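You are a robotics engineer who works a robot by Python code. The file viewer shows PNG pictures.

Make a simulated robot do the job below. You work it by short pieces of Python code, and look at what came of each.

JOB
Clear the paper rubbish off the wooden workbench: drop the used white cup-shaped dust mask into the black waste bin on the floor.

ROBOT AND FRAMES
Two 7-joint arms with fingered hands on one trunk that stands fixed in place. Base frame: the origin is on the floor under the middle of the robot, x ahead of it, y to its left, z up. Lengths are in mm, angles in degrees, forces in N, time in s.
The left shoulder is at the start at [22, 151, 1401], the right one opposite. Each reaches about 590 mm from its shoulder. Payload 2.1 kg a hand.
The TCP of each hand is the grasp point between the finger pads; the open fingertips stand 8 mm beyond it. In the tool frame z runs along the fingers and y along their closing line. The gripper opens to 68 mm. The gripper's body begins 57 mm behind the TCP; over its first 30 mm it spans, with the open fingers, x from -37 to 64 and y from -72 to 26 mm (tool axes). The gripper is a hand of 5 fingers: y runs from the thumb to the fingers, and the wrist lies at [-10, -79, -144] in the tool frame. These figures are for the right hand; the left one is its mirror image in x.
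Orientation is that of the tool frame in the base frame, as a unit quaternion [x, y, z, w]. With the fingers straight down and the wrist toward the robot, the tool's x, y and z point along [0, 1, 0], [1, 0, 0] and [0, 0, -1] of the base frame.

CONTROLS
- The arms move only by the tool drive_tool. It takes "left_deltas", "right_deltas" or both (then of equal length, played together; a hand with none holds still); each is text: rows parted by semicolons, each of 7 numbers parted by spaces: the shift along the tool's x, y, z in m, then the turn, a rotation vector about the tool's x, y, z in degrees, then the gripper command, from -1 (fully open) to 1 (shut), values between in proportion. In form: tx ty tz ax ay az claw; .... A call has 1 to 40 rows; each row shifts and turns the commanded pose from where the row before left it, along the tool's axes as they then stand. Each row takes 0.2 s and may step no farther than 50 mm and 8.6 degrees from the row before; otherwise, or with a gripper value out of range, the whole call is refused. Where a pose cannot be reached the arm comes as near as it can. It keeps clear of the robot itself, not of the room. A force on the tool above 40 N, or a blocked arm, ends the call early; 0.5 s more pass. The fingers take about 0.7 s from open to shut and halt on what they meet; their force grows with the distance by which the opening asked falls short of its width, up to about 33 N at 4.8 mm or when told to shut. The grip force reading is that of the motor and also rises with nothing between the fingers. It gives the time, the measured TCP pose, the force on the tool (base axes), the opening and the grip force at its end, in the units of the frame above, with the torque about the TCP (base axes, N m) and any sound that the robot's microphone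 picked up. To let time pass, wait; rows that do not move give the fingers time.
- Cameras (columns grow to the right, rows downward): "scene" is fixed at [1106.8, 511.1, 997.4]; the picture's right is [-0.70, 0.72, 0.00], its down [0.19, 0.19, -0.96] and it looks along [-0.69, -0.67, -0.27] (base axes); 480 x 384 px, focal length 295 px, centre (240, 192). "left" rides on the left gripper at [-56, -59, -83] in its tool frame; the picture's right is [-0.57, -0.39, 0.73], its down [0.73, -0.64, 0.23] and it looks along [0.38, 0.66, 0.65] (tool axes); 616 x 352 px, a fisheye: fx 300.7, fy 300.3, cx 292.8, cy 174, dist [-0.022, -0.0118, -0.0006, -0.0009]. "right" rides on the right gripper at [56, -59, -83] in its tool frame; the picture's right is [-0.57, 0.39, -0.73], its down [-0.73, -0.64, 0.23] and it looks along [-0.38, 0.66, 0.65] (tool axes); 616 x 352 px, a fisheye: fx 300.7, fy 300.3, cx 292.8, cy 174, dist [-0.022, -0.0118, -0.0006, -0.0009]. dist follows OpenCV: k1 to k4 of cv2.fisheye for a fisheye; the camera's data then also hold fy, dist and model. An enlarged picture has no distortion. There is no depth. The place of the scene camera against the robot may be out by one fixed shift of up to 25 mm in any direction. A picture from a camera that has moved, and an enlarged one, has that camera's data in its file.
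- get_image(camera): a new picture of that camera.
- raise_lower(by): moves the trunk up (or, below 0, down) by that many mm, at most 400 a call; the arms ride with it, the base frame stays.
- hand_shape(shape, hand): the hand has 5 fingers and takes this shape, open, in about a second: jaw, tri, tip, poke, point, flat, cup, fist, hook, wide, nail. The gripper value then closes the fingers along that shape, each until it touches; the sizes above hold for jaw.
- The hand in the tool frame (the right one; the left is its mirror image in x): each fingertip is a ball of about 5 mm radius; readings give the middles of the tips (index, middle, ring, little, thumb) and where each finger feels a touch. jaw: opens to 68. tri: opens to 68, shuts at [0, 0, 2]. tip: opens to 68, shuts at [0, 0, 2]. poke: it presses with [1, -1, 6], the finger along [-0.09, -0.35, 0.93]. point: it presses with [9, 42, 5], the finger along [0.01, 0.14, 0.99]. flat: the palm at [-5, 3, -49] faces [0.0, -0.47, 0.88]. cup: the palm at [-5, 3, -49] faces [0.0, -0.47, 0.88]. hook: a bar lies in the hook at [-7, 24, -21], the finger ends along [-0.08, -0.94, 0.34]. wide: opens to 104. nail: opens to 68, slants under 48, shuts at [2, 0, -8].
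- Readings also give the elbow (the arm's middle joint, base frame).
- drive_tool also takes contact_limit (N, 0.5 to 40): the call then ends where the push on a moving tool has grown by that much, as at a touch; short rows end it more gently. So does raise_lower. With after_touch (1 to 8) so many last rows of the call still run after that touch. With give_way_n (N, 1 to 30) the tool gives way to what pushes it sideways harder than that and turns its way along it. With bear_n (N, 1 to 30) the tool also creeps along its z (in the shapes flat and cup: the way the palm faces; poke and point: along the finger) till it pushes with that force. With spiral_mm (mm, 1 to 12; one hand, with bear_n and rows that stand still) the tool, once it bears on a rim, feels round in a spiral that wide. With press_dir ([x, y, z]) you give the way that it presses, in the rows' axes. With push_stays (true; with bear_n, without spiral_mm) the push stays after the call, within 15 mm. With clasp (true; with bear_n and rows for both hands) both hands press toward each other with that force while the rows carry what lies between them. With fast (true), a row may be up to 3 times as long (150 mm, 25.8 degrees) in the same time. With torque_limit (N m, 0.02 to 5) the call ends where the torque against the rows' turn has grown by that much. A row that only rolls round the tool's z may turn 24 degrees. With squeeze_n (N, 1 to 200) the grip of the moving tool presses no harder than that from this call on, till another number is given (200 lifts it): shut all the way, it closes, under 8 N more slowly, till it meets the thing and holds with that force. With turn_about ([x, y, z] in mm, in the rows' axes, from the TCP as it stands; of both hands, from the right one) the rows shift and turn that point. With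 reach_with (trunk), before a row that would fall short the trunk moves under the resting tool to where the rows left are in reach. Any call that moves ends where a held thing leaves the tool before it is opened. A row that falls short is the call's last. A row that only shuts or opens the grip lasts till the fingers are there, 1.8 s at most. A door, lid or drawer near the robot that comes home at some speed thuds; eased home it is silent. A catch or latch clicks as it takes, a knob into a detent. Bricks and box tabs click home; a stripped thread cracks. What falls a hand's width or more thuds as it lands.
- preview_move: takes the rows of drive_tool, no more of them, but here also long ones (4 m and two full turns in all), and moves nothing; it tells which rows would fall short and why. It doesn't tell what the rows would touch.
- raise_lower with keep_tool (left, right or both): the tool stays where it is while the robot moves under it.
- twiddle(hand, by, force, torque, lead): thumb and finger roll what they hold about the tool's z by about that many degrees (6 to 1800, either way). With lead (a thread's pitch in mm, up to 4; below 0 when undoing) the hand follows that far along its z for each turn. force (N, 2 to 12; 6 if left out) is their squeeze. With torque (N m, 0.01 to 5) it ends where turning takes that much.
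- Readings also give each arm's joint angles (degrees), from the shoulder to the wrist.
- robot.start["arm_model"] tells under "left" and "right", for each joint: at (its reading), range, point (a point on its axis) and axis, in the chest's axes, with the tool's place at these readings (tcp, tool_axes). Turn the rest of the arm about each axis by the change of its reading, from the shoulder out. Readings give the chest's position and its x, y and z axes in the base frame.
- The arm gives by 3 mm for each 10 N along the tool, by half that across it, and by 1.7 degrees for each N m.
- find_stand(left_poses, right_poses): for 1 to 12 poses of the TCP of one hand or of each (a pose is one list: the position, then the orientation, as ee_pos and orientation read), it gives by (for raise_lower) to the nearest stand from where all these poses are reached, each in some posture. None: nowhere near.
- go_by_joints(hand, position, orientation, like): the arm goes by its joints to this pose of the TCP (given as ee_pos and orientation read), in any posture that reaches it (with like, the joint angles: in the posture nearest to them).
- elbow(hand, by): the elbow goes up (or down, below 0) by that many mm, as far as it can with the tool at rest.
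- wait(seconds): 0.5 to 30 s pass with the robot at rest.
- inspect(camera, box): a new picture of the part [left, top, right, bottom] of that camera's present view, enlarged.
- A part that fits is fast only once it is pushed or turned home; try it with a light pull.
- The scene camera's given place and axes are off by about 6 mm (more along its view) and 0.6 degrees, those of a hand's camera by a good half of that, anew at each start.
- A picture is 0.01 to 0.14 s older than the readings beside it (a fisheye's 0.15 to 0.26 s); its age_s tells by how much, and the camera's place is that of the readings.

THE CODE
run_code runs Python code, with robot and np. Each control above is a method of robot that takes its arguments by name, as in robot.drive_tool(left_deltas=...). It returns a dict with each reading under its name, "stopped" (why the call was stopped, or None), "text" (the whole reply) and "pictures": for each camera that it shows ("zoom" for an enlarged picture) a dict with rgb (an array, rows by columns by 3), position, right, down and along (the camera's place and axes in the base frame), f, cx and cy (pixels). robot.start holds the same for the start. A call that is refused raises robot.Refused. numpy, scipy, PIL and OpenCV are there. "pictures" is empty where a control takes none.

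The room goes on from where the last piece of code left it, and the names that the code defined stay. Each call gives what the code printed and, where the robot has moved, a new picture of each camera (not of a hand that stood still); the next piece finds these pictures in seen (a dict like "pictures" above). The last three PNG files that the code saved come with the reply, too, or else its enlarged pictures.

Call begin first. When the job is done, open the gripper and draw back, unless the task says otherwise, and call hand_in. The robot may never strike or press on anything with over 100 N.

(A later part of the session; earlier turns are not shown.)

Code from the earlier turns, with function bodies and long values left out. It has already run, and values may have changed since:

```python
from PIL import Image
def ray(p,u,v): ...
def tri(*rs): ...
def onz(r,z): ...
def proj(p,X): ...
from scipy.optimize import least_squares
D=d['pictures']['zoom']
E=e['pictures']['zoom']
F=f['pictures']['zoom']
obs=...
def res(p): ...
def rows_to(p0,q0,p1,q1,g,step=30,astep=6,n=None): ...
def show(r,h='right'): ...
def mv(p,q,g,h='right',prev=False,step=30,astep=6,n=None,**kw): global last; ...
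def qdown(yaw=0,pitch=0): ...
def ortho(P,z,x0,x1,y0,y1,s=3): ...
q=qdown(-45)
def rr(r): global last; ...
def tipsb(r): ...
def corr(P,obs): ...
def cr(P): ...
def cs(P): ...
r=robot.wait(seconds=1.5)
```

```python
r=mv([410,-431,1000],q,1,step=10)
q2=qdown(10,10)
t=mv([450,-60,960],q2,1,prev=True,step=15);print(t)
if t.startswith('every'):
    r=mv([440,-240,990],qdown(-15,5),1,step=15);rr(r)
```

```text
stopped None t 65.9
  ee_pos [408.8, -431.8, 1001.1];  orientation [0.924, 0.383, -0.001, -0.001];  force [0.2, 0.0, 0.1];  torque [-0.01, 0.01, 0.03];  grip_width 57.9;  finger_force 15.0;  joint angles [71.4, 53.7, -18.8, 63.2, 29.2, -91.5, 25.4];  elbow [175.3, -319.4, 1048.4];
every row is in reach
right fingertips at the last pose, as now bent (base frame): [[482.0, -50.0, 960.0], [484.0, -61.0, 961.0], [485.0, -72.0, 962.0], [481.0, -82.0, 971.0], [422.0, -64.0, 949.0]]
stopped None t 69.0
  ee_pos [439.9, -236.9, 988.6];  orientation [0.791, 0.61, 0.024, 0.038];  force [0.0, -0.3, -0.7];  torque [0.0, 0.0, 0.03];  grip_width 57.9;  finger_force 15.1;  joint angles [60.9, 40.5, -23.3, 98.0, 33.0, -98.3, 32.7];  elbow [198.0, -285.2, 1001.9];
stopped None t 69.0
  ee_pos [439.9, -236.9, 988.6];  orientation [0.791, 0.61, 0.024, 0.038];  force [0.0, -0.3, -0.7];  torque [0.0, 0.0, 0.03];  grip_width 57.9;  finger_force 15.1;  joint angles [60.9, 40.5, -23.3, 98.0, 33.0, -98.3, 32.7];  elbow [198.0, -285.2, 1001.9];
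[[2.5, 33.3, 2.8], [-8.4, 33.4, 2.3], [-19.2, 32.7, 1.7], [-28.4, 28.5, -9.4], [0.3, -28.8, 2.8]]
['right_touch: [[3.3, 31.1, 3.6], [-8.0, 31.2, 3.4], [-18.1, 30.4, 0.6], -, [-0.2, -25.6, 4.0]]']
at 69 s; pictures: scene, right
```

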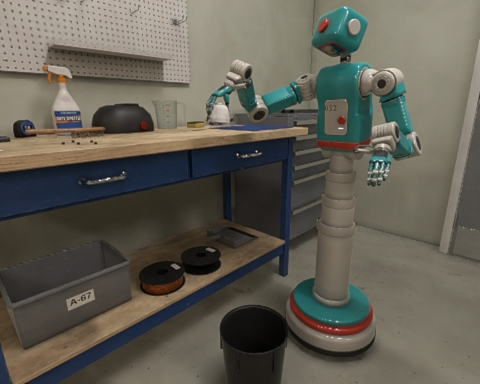

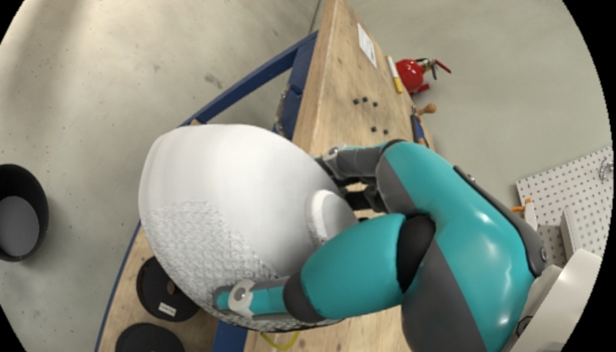

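```python
g=robot.inspect(camera='right',box=[335,10,425,100])
r=mv([465,-50,920],qdown(10,15),1,step=15);rr(r)
for z,p_ in ((400,20),(380,25),(360,30),(420,15)):
    print(z,p_,robot.find_stand(right_poses=[[468,-48,z,*qdown(10,p_)]])['text'])
```

```text
stopped None t 72.4
  ee_pos [465.0, -50.6, 920.0];  orientation [0.639, 0.758, 0.1, 0.084];  force [-0.7, -0.1, 0.0];  torque [0.03, 0.01, 0.01];  grip_width 58.1;  finger_force 15.5;  joint angles [55.0, 18.9, -41.7, 95.5, 18.3, -76.0, 34.5];  elbow [214.2, -208.2, 958.8];
stopped None t 72.4
  ee_pos [465.0, -50.6, 920.0];  orientation [0.639, 0.758, 0.1, 0.084];  force [-0.7, -0.1, 0.0];  torque [0.03, 0.01, 0.01];  grip_width 58.1;  finger_force 15.5;  joint angles [55.0, 18.9, -41.7, 95.5, 18.3, -76.0, 34.5];  elbow [214.2, -208.2, 958.8];
[[2.5, 33.3, 2.8], [-8.4, 33.4, 2.3], [-19.2, 32.7, 1.7], [-28.4, 28.5, -9.4], [0.3, -28.8, 2.8]]
['right_touch: [[3.2, 31.2, 3.1], [-7.8, 30.5, 2.8], [-19.0, 30.1, 1.8], -, [-0.5, -25.8, 3.5]]']
400 20 by: -300.0
380 25 by: -300.0
360 30 by: None
420 15 by: -300.0
at 72 s; pictures: scene, right, 120_zoom.png
```

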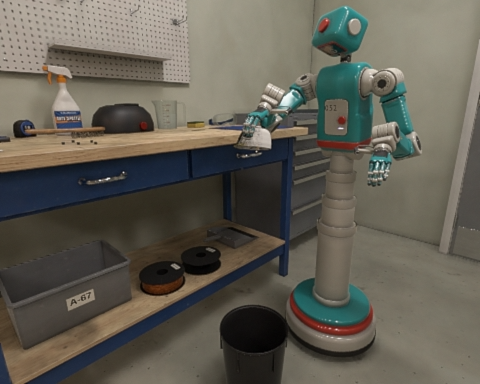

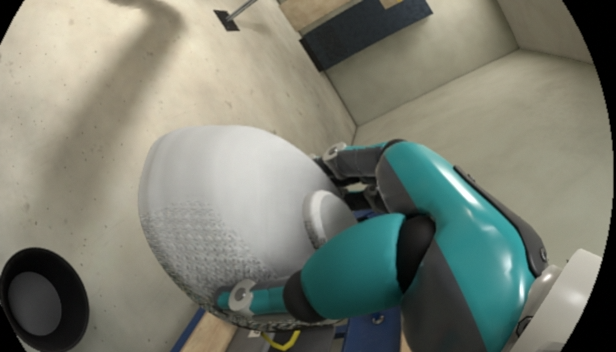

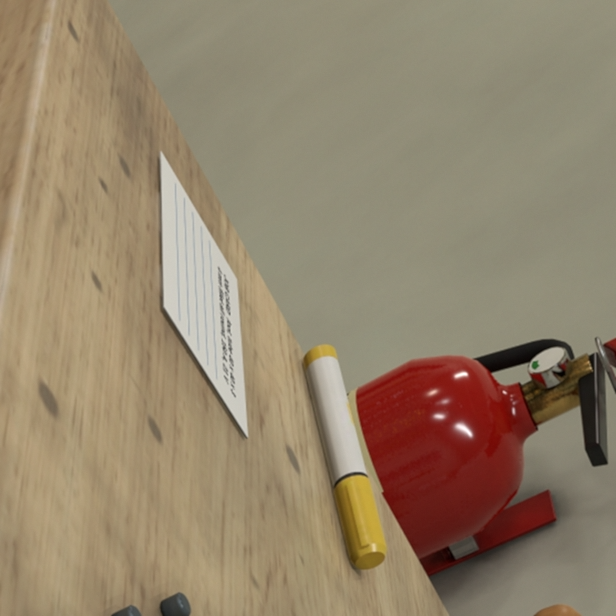

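```python
r=robot.raise_lower(by=-160);rr(r)
if not r['stopped']:
    r=robot.raise_lower(by=-150);rr(r)
show(r,'left');print(r['chest position'],r['trunk travel left (down, up)'])
print(mv([465,-48,400],qdown(10,20),1,prev=True,step=15))
```

```text
stopped None t 74.9
  ee_pos [465.1, -49.9, 761.1];  orientation [0.638, 0.759, 0.1, 0.083];  force [1.0, -0.1, 0.1];  torque [0.0, 0.0, 0.01];  grip_width 58.1;  finger_force 15.2;  joint angles [51.0, 11.7, -29.9, 104.0, 10.5, -83.6, 25.0];  elbow [223.6, -182.9, 768.0];
[[2.5, 33.3, 2.8], [-8.4, 33.4, 2.3], [-19.2, 32.7, 1.7], [-28.4, 28.5, -9.4], [0.3, -28.8, 2.8]]
['right_touch: [[3.0, 31.3, 2.7], [-8.2, 31.4, 3.4], [-17.3, 30.6, 1.1], -, [0.3, -26.6, 3.3]]']
stopped None t 77.2
  ee_pos [464.6, -49.6, 610.9];  orientation [0.639, 0.758, 0.102, 0.085];  force [0.1, -0.1, 0.1];  torque [0.0, 0.01, 0.05];  grip_width 56.3;  finger_force 15.2;  joint angles [50.9, 6.1, -23.7, 114.7, 4.3, -90.4, 18.5];  elbow [226.8, -164.8, 593.6];
[[2.5, 33.3, 2.8], [-8.4, 33.4, 2.3], [-19.3, 31.9, 1.3], [-27.8, 27.5, -9.3], [0.3, -28.8, 2.8]]
['right_touch: [[3.4, 29.6, 3.4], [-8.2, 30.1, 1.6], [-18.3, 28.9, 2.1], -, [0.2, -26.4, 3.2]]']
stopped None t 77.2
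  ee_pos [349.7, 250.7, 499.9];  orientation [0.604, 0.786, 0.101, 0.079];  force [1.0, 0.7, 0.2];  torque [-0.01, 0.0, 0.01];  grip_width 67.8;  finger_force 0.1;  joint angles [-2.5, 17.6, 15.3, 131.8, 9.6, -62.1, 16.6];  elbow [36.8, 220.3, 566.2];
[77.5, 1.1, 771.7] [-11.0, 893.0]
every row is in reach
right fingertips at the last pose, as now bent (base frame): [[497.0, -41.0, 407.0], [499.0, -52.0, 408.0], [499.0, -63.0, 409.0], [494.0, -73.0, 417.0], [440.0, -55.0, 386.0]]
at 77 s; pictures: scene, right, left
```

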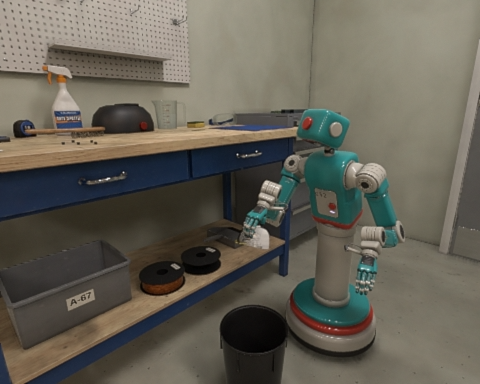

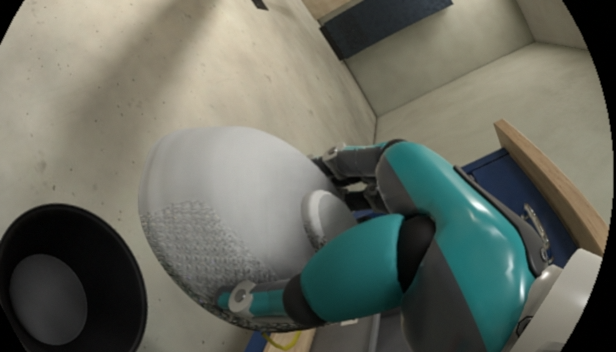

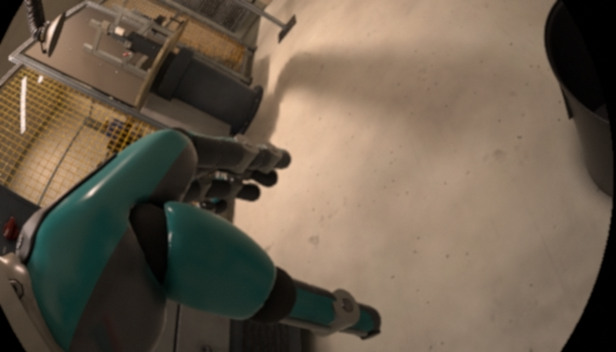

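```python
P=cr(seen['right'])
Image.fromarray(ortho(P,283,300,640,-220,120,s=2)).save('o1.png')
pts=[(55,204),(20,214),(2,243),(100,218),(130,252),(147,305),(140,345)]
obs=[(cs(D),obs[0][1]),(E,obs[1][1]),(F,obs[2][1]),(P,pts)]
r_=least_squares(res,[470,-50,275,120]);print(r_.x,np.round(r_.fun,1))
for z,p_ in ((380,20),(370,25),(360,25),(345,30),(330,30)):
    print(z,p_,mv([465,-48,z],qdown(10,p_),1,prev=True,step=15).split('\n')[0])
```

```text
[472.92977339 -49.64732621 282.91675402 117.9573682 ] [-2.7  3.1  0.3  4.1 -3.   5.6 -2.2 -3.4  1.2  3.   2.8  5.5  0.4 -5.9
  1.2  2.3 -4.2  1.7 -2.1 -3.5 -4.4]
380 20 every row is in reach
370 25 every row is in reach
360 25 every row is in reach
345 30 every row is in reach
330 30 right hand would fall short: row 19 (row 19: the arm is stretched; short by 5.0 mm and 0.0 degrees; no clear posture reaches the last pose from here; with reach_with the robot looks for a place from which the rows are in reach)
at 77 s; pictures: scene, o1.png
```

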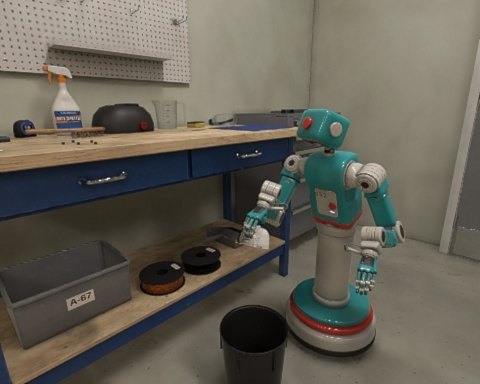

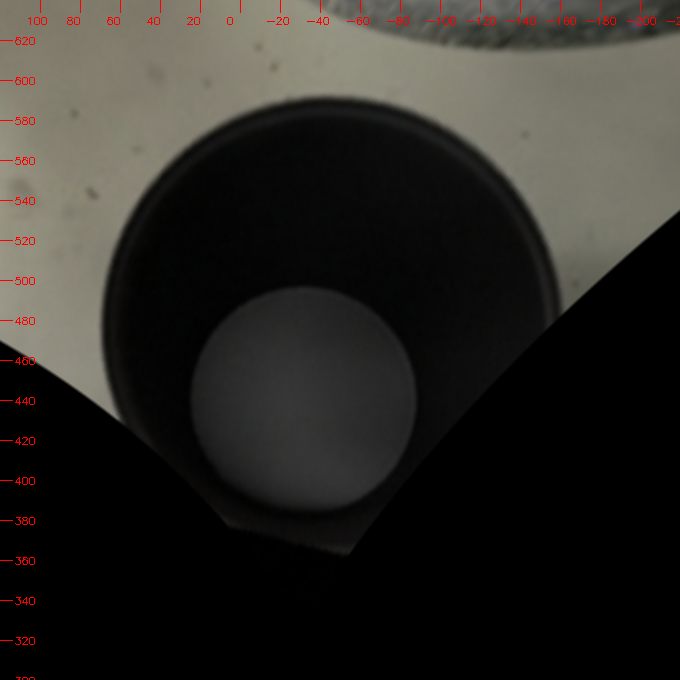

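```python
r=mv([458,-49,360],qdown(10,24),1,step=12,contact_limit=6);rr(r)
h=robot.inspect(camera='scene',box=[195,260,335,372])
```

```text
stopped None t 88.4
  ee_pos [459.4, -51.4, 357.3];  orientation [0.63, 0.749, 0.159, 0.133];  force [0.6, -0.2, -1.0];  torque [0.02, 0.01, 0.0];  grip_width 56.2;  finger_force 14.9;  joint angles [30.7, -2.0, -17.6, 56.8, -37.6, -9.7, 42.5];  elbow [159.4, -136.1, 555.6];
stopped None t 88.4
  ee_pos [459.4, -51.4, 357.3];  orientation [0.63, 0.749, 0.159, 0.133];  force [0.6, -0.2, -1.0];  torque [0.02, 0.01, 0.0];  grip_width 56.2;  finger_force 14.9;  joint angles [30.7, -2.0, -17.6, 56.8, -37.6, -9.7, 42.5];  elbow [159.4, -136.1, 555.6];
[[2.5, 33.3, 2.8], [-8.0, 33.4, 0.8], [-19.3, 31.9, 1.3], [-27.8, 27.5, -9.3], [0.4, -27.5, 2.6]]
['right_touch: [[2.5, 29.9, 3.1], [-8.9, 30.2, 2.1], [-18.4, 30.0, 2.2], -, [-0.7, -26.5, 3.1]]']
at 88 s; pictures: scene, right, 138_zoom.png
```

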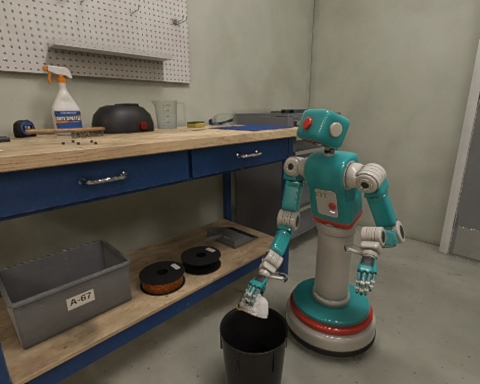

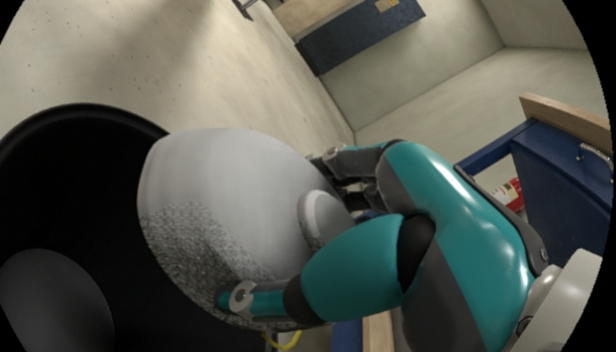

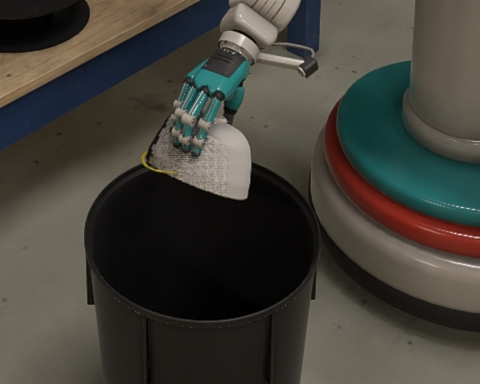

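```python
rows=[f'0 0 0 0 0 0 {g_:.2f}' for g_ in (-0.15,-0.3,-0.45,-0.6,-0.75,-0.9,-1,-1,-1)]
r=robot.drive_tool(right_deltas=';'.join(rows));rr(r);print(r['text'][:300])
r=robot.wait(seconds=1.5);rr(r)
h=robot.inspect(camera='scene',box=[195,260,335,372])
```

```text
stopped None t 91.6
  ee_pos [459.3, -51.3, 357.3];  orientation [0.63, 0.749, 0.159, 0.133];  force [-1.2, 0.2, 0.1];  torque [0.0, 0.0, 0.01];  grip_width 103.4;  finger_force 0.1;  joint angles [30.7, -2.0, -17.6, 56.8, -37.6, -9.7, 42.5];  elbow [159.4, -136.1, 555.6];
[[3.5, 56.3, -10.5], [-7.0, 56.9, -8.9], [-18.0, 56.8, -12.4], [-30.3, 52.3, -23.4], [1.0, -56.1, -10.5]]
['heard: thud']
time_s: 91.6
left_ee_pos: [349.6, 250.8, 499.9]
left_orientation: [0.605, 0.786, 0.101, 0.078]
left_force: [0.0, 0.0, -0.7]
left_mean force: [0.02, 0.01, 0.01]
left_torque: [-0.02, -0.02, 0.02]
left_grip_width: 67.8
left_finger_force: 0.1
left_shape: jaw
left_fingertips: [[-3.8, 37.9, 2.3], [7.4, 39
stopped None t 93.1
  ee_pos [459.3, -51.3, 357.3];  orientation [0.63, 0.749, 0.159, 0.133];  force [0.4, 0.3, 1.0];  torque [0.01, 0.03, 0.0];  grip_width 103.4;  finger_force 0.0;  joint angles [30.7, -2.0, -17.6, 56.8, -37.6, -9.7, 42.5];  elbow [159.4, -136.1, 555.6];
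[[3.5, 56.3, -10.5], [-7.0, 56.9, -8.9], [-18.0, 56.8, -12.4], [-30.4, 52.0, -26.0], [1.0, -56.1, -10.5]]
[]
at 93 s; pictures: scene, right, 142_zoom.png
```

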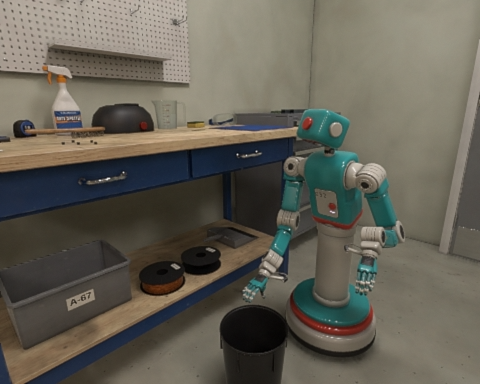

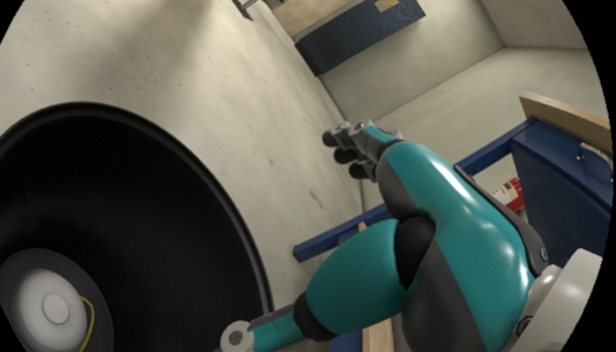

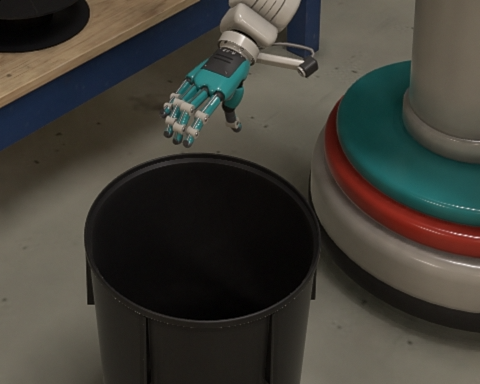

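```python
t=mv([440,-60,580],qdown(10,12),-1,prev=True,step=20);print(t.split('\n')[0])
if t.startswith('every'):
    r=mv([440,-60,580],qdown(10,12),-1,step=20)
    r=robot.raise_lower(by=250);rr(r)
    g=robot.inspect(camera='right',box=[0,200,140,340])
    h=robot.inspect(camera='scene',box=[0,40,320,260])
```

```text
every row is in reach
stopped None t 96.5
  ee_pos [438.6, -58.2, 582.0];  orientation [0.637, 0.764, 0.079, 0.067];  force [0.6, 0.2, -0.4];  torque [-0.01, 0.0, -0.01];  grip_width 103.4;  finger_force 0.1;  joint angles [48.2, 17.7, -31.5, 120.1, 10.3, -89.6, 29.2];  elbow [213.6, -206.2, 591.4];
stopped None t 100.2
  ee_pos [439.1, -58.1, 830.3];  orientation [0.638, 0.763, 0.082, 0.067];  force [0.3, -0.1, 0.3];  torque [0.01, 0.02, 0.01];  grip_width 103.4;  finger_force 0.1;  joint angles [40.6, 10.8, -26.1, 105.2, 9.5, -82.7, 20.6];  elbow [183.7, -180.6, 849.1];
[[3.5, 56.3, -10.5], [-7.0, 56.9, -8.9], [-18.0, 56.8, -12.4], [-30.4, 52.0, -26.0], [1.0, -56.1, -10.5]]
[]
at 100 s; pictures: scene, right, left, 147_zoom.png, 148_zoom.png
```

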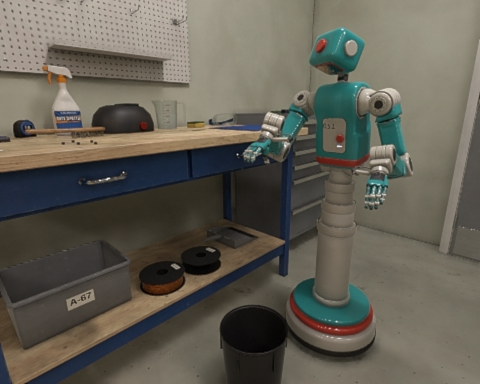

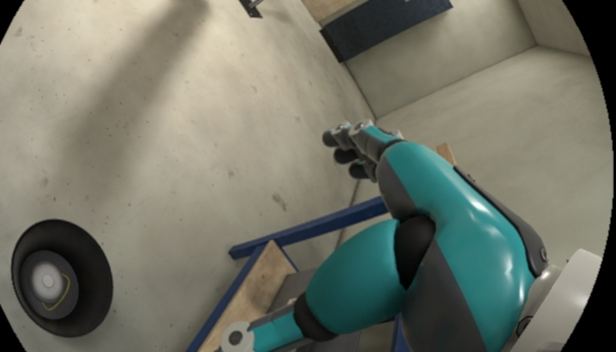

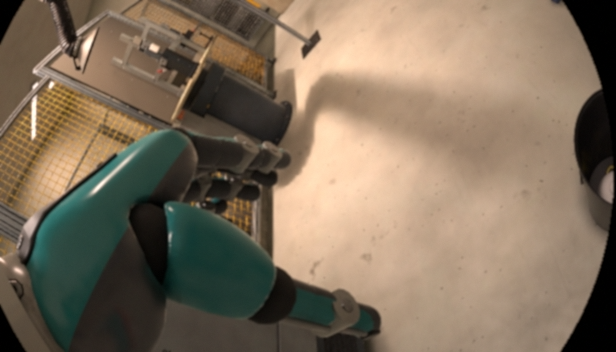

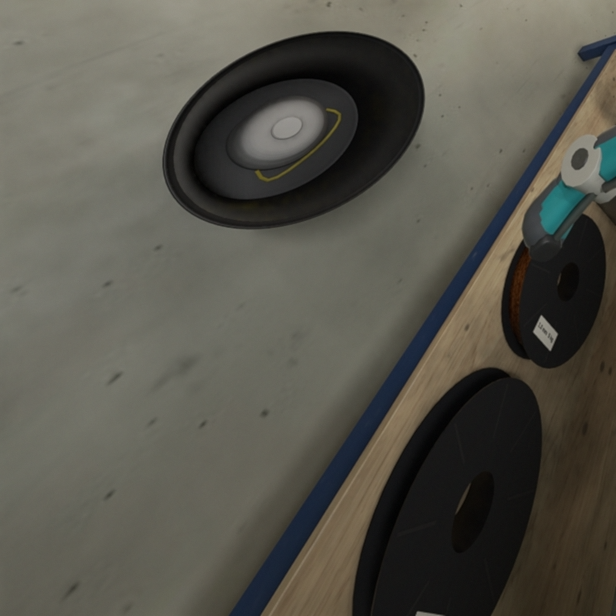

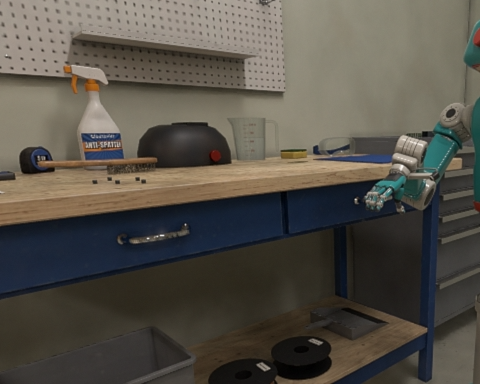

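Request:
hand_in()

```text
Handed in.
```

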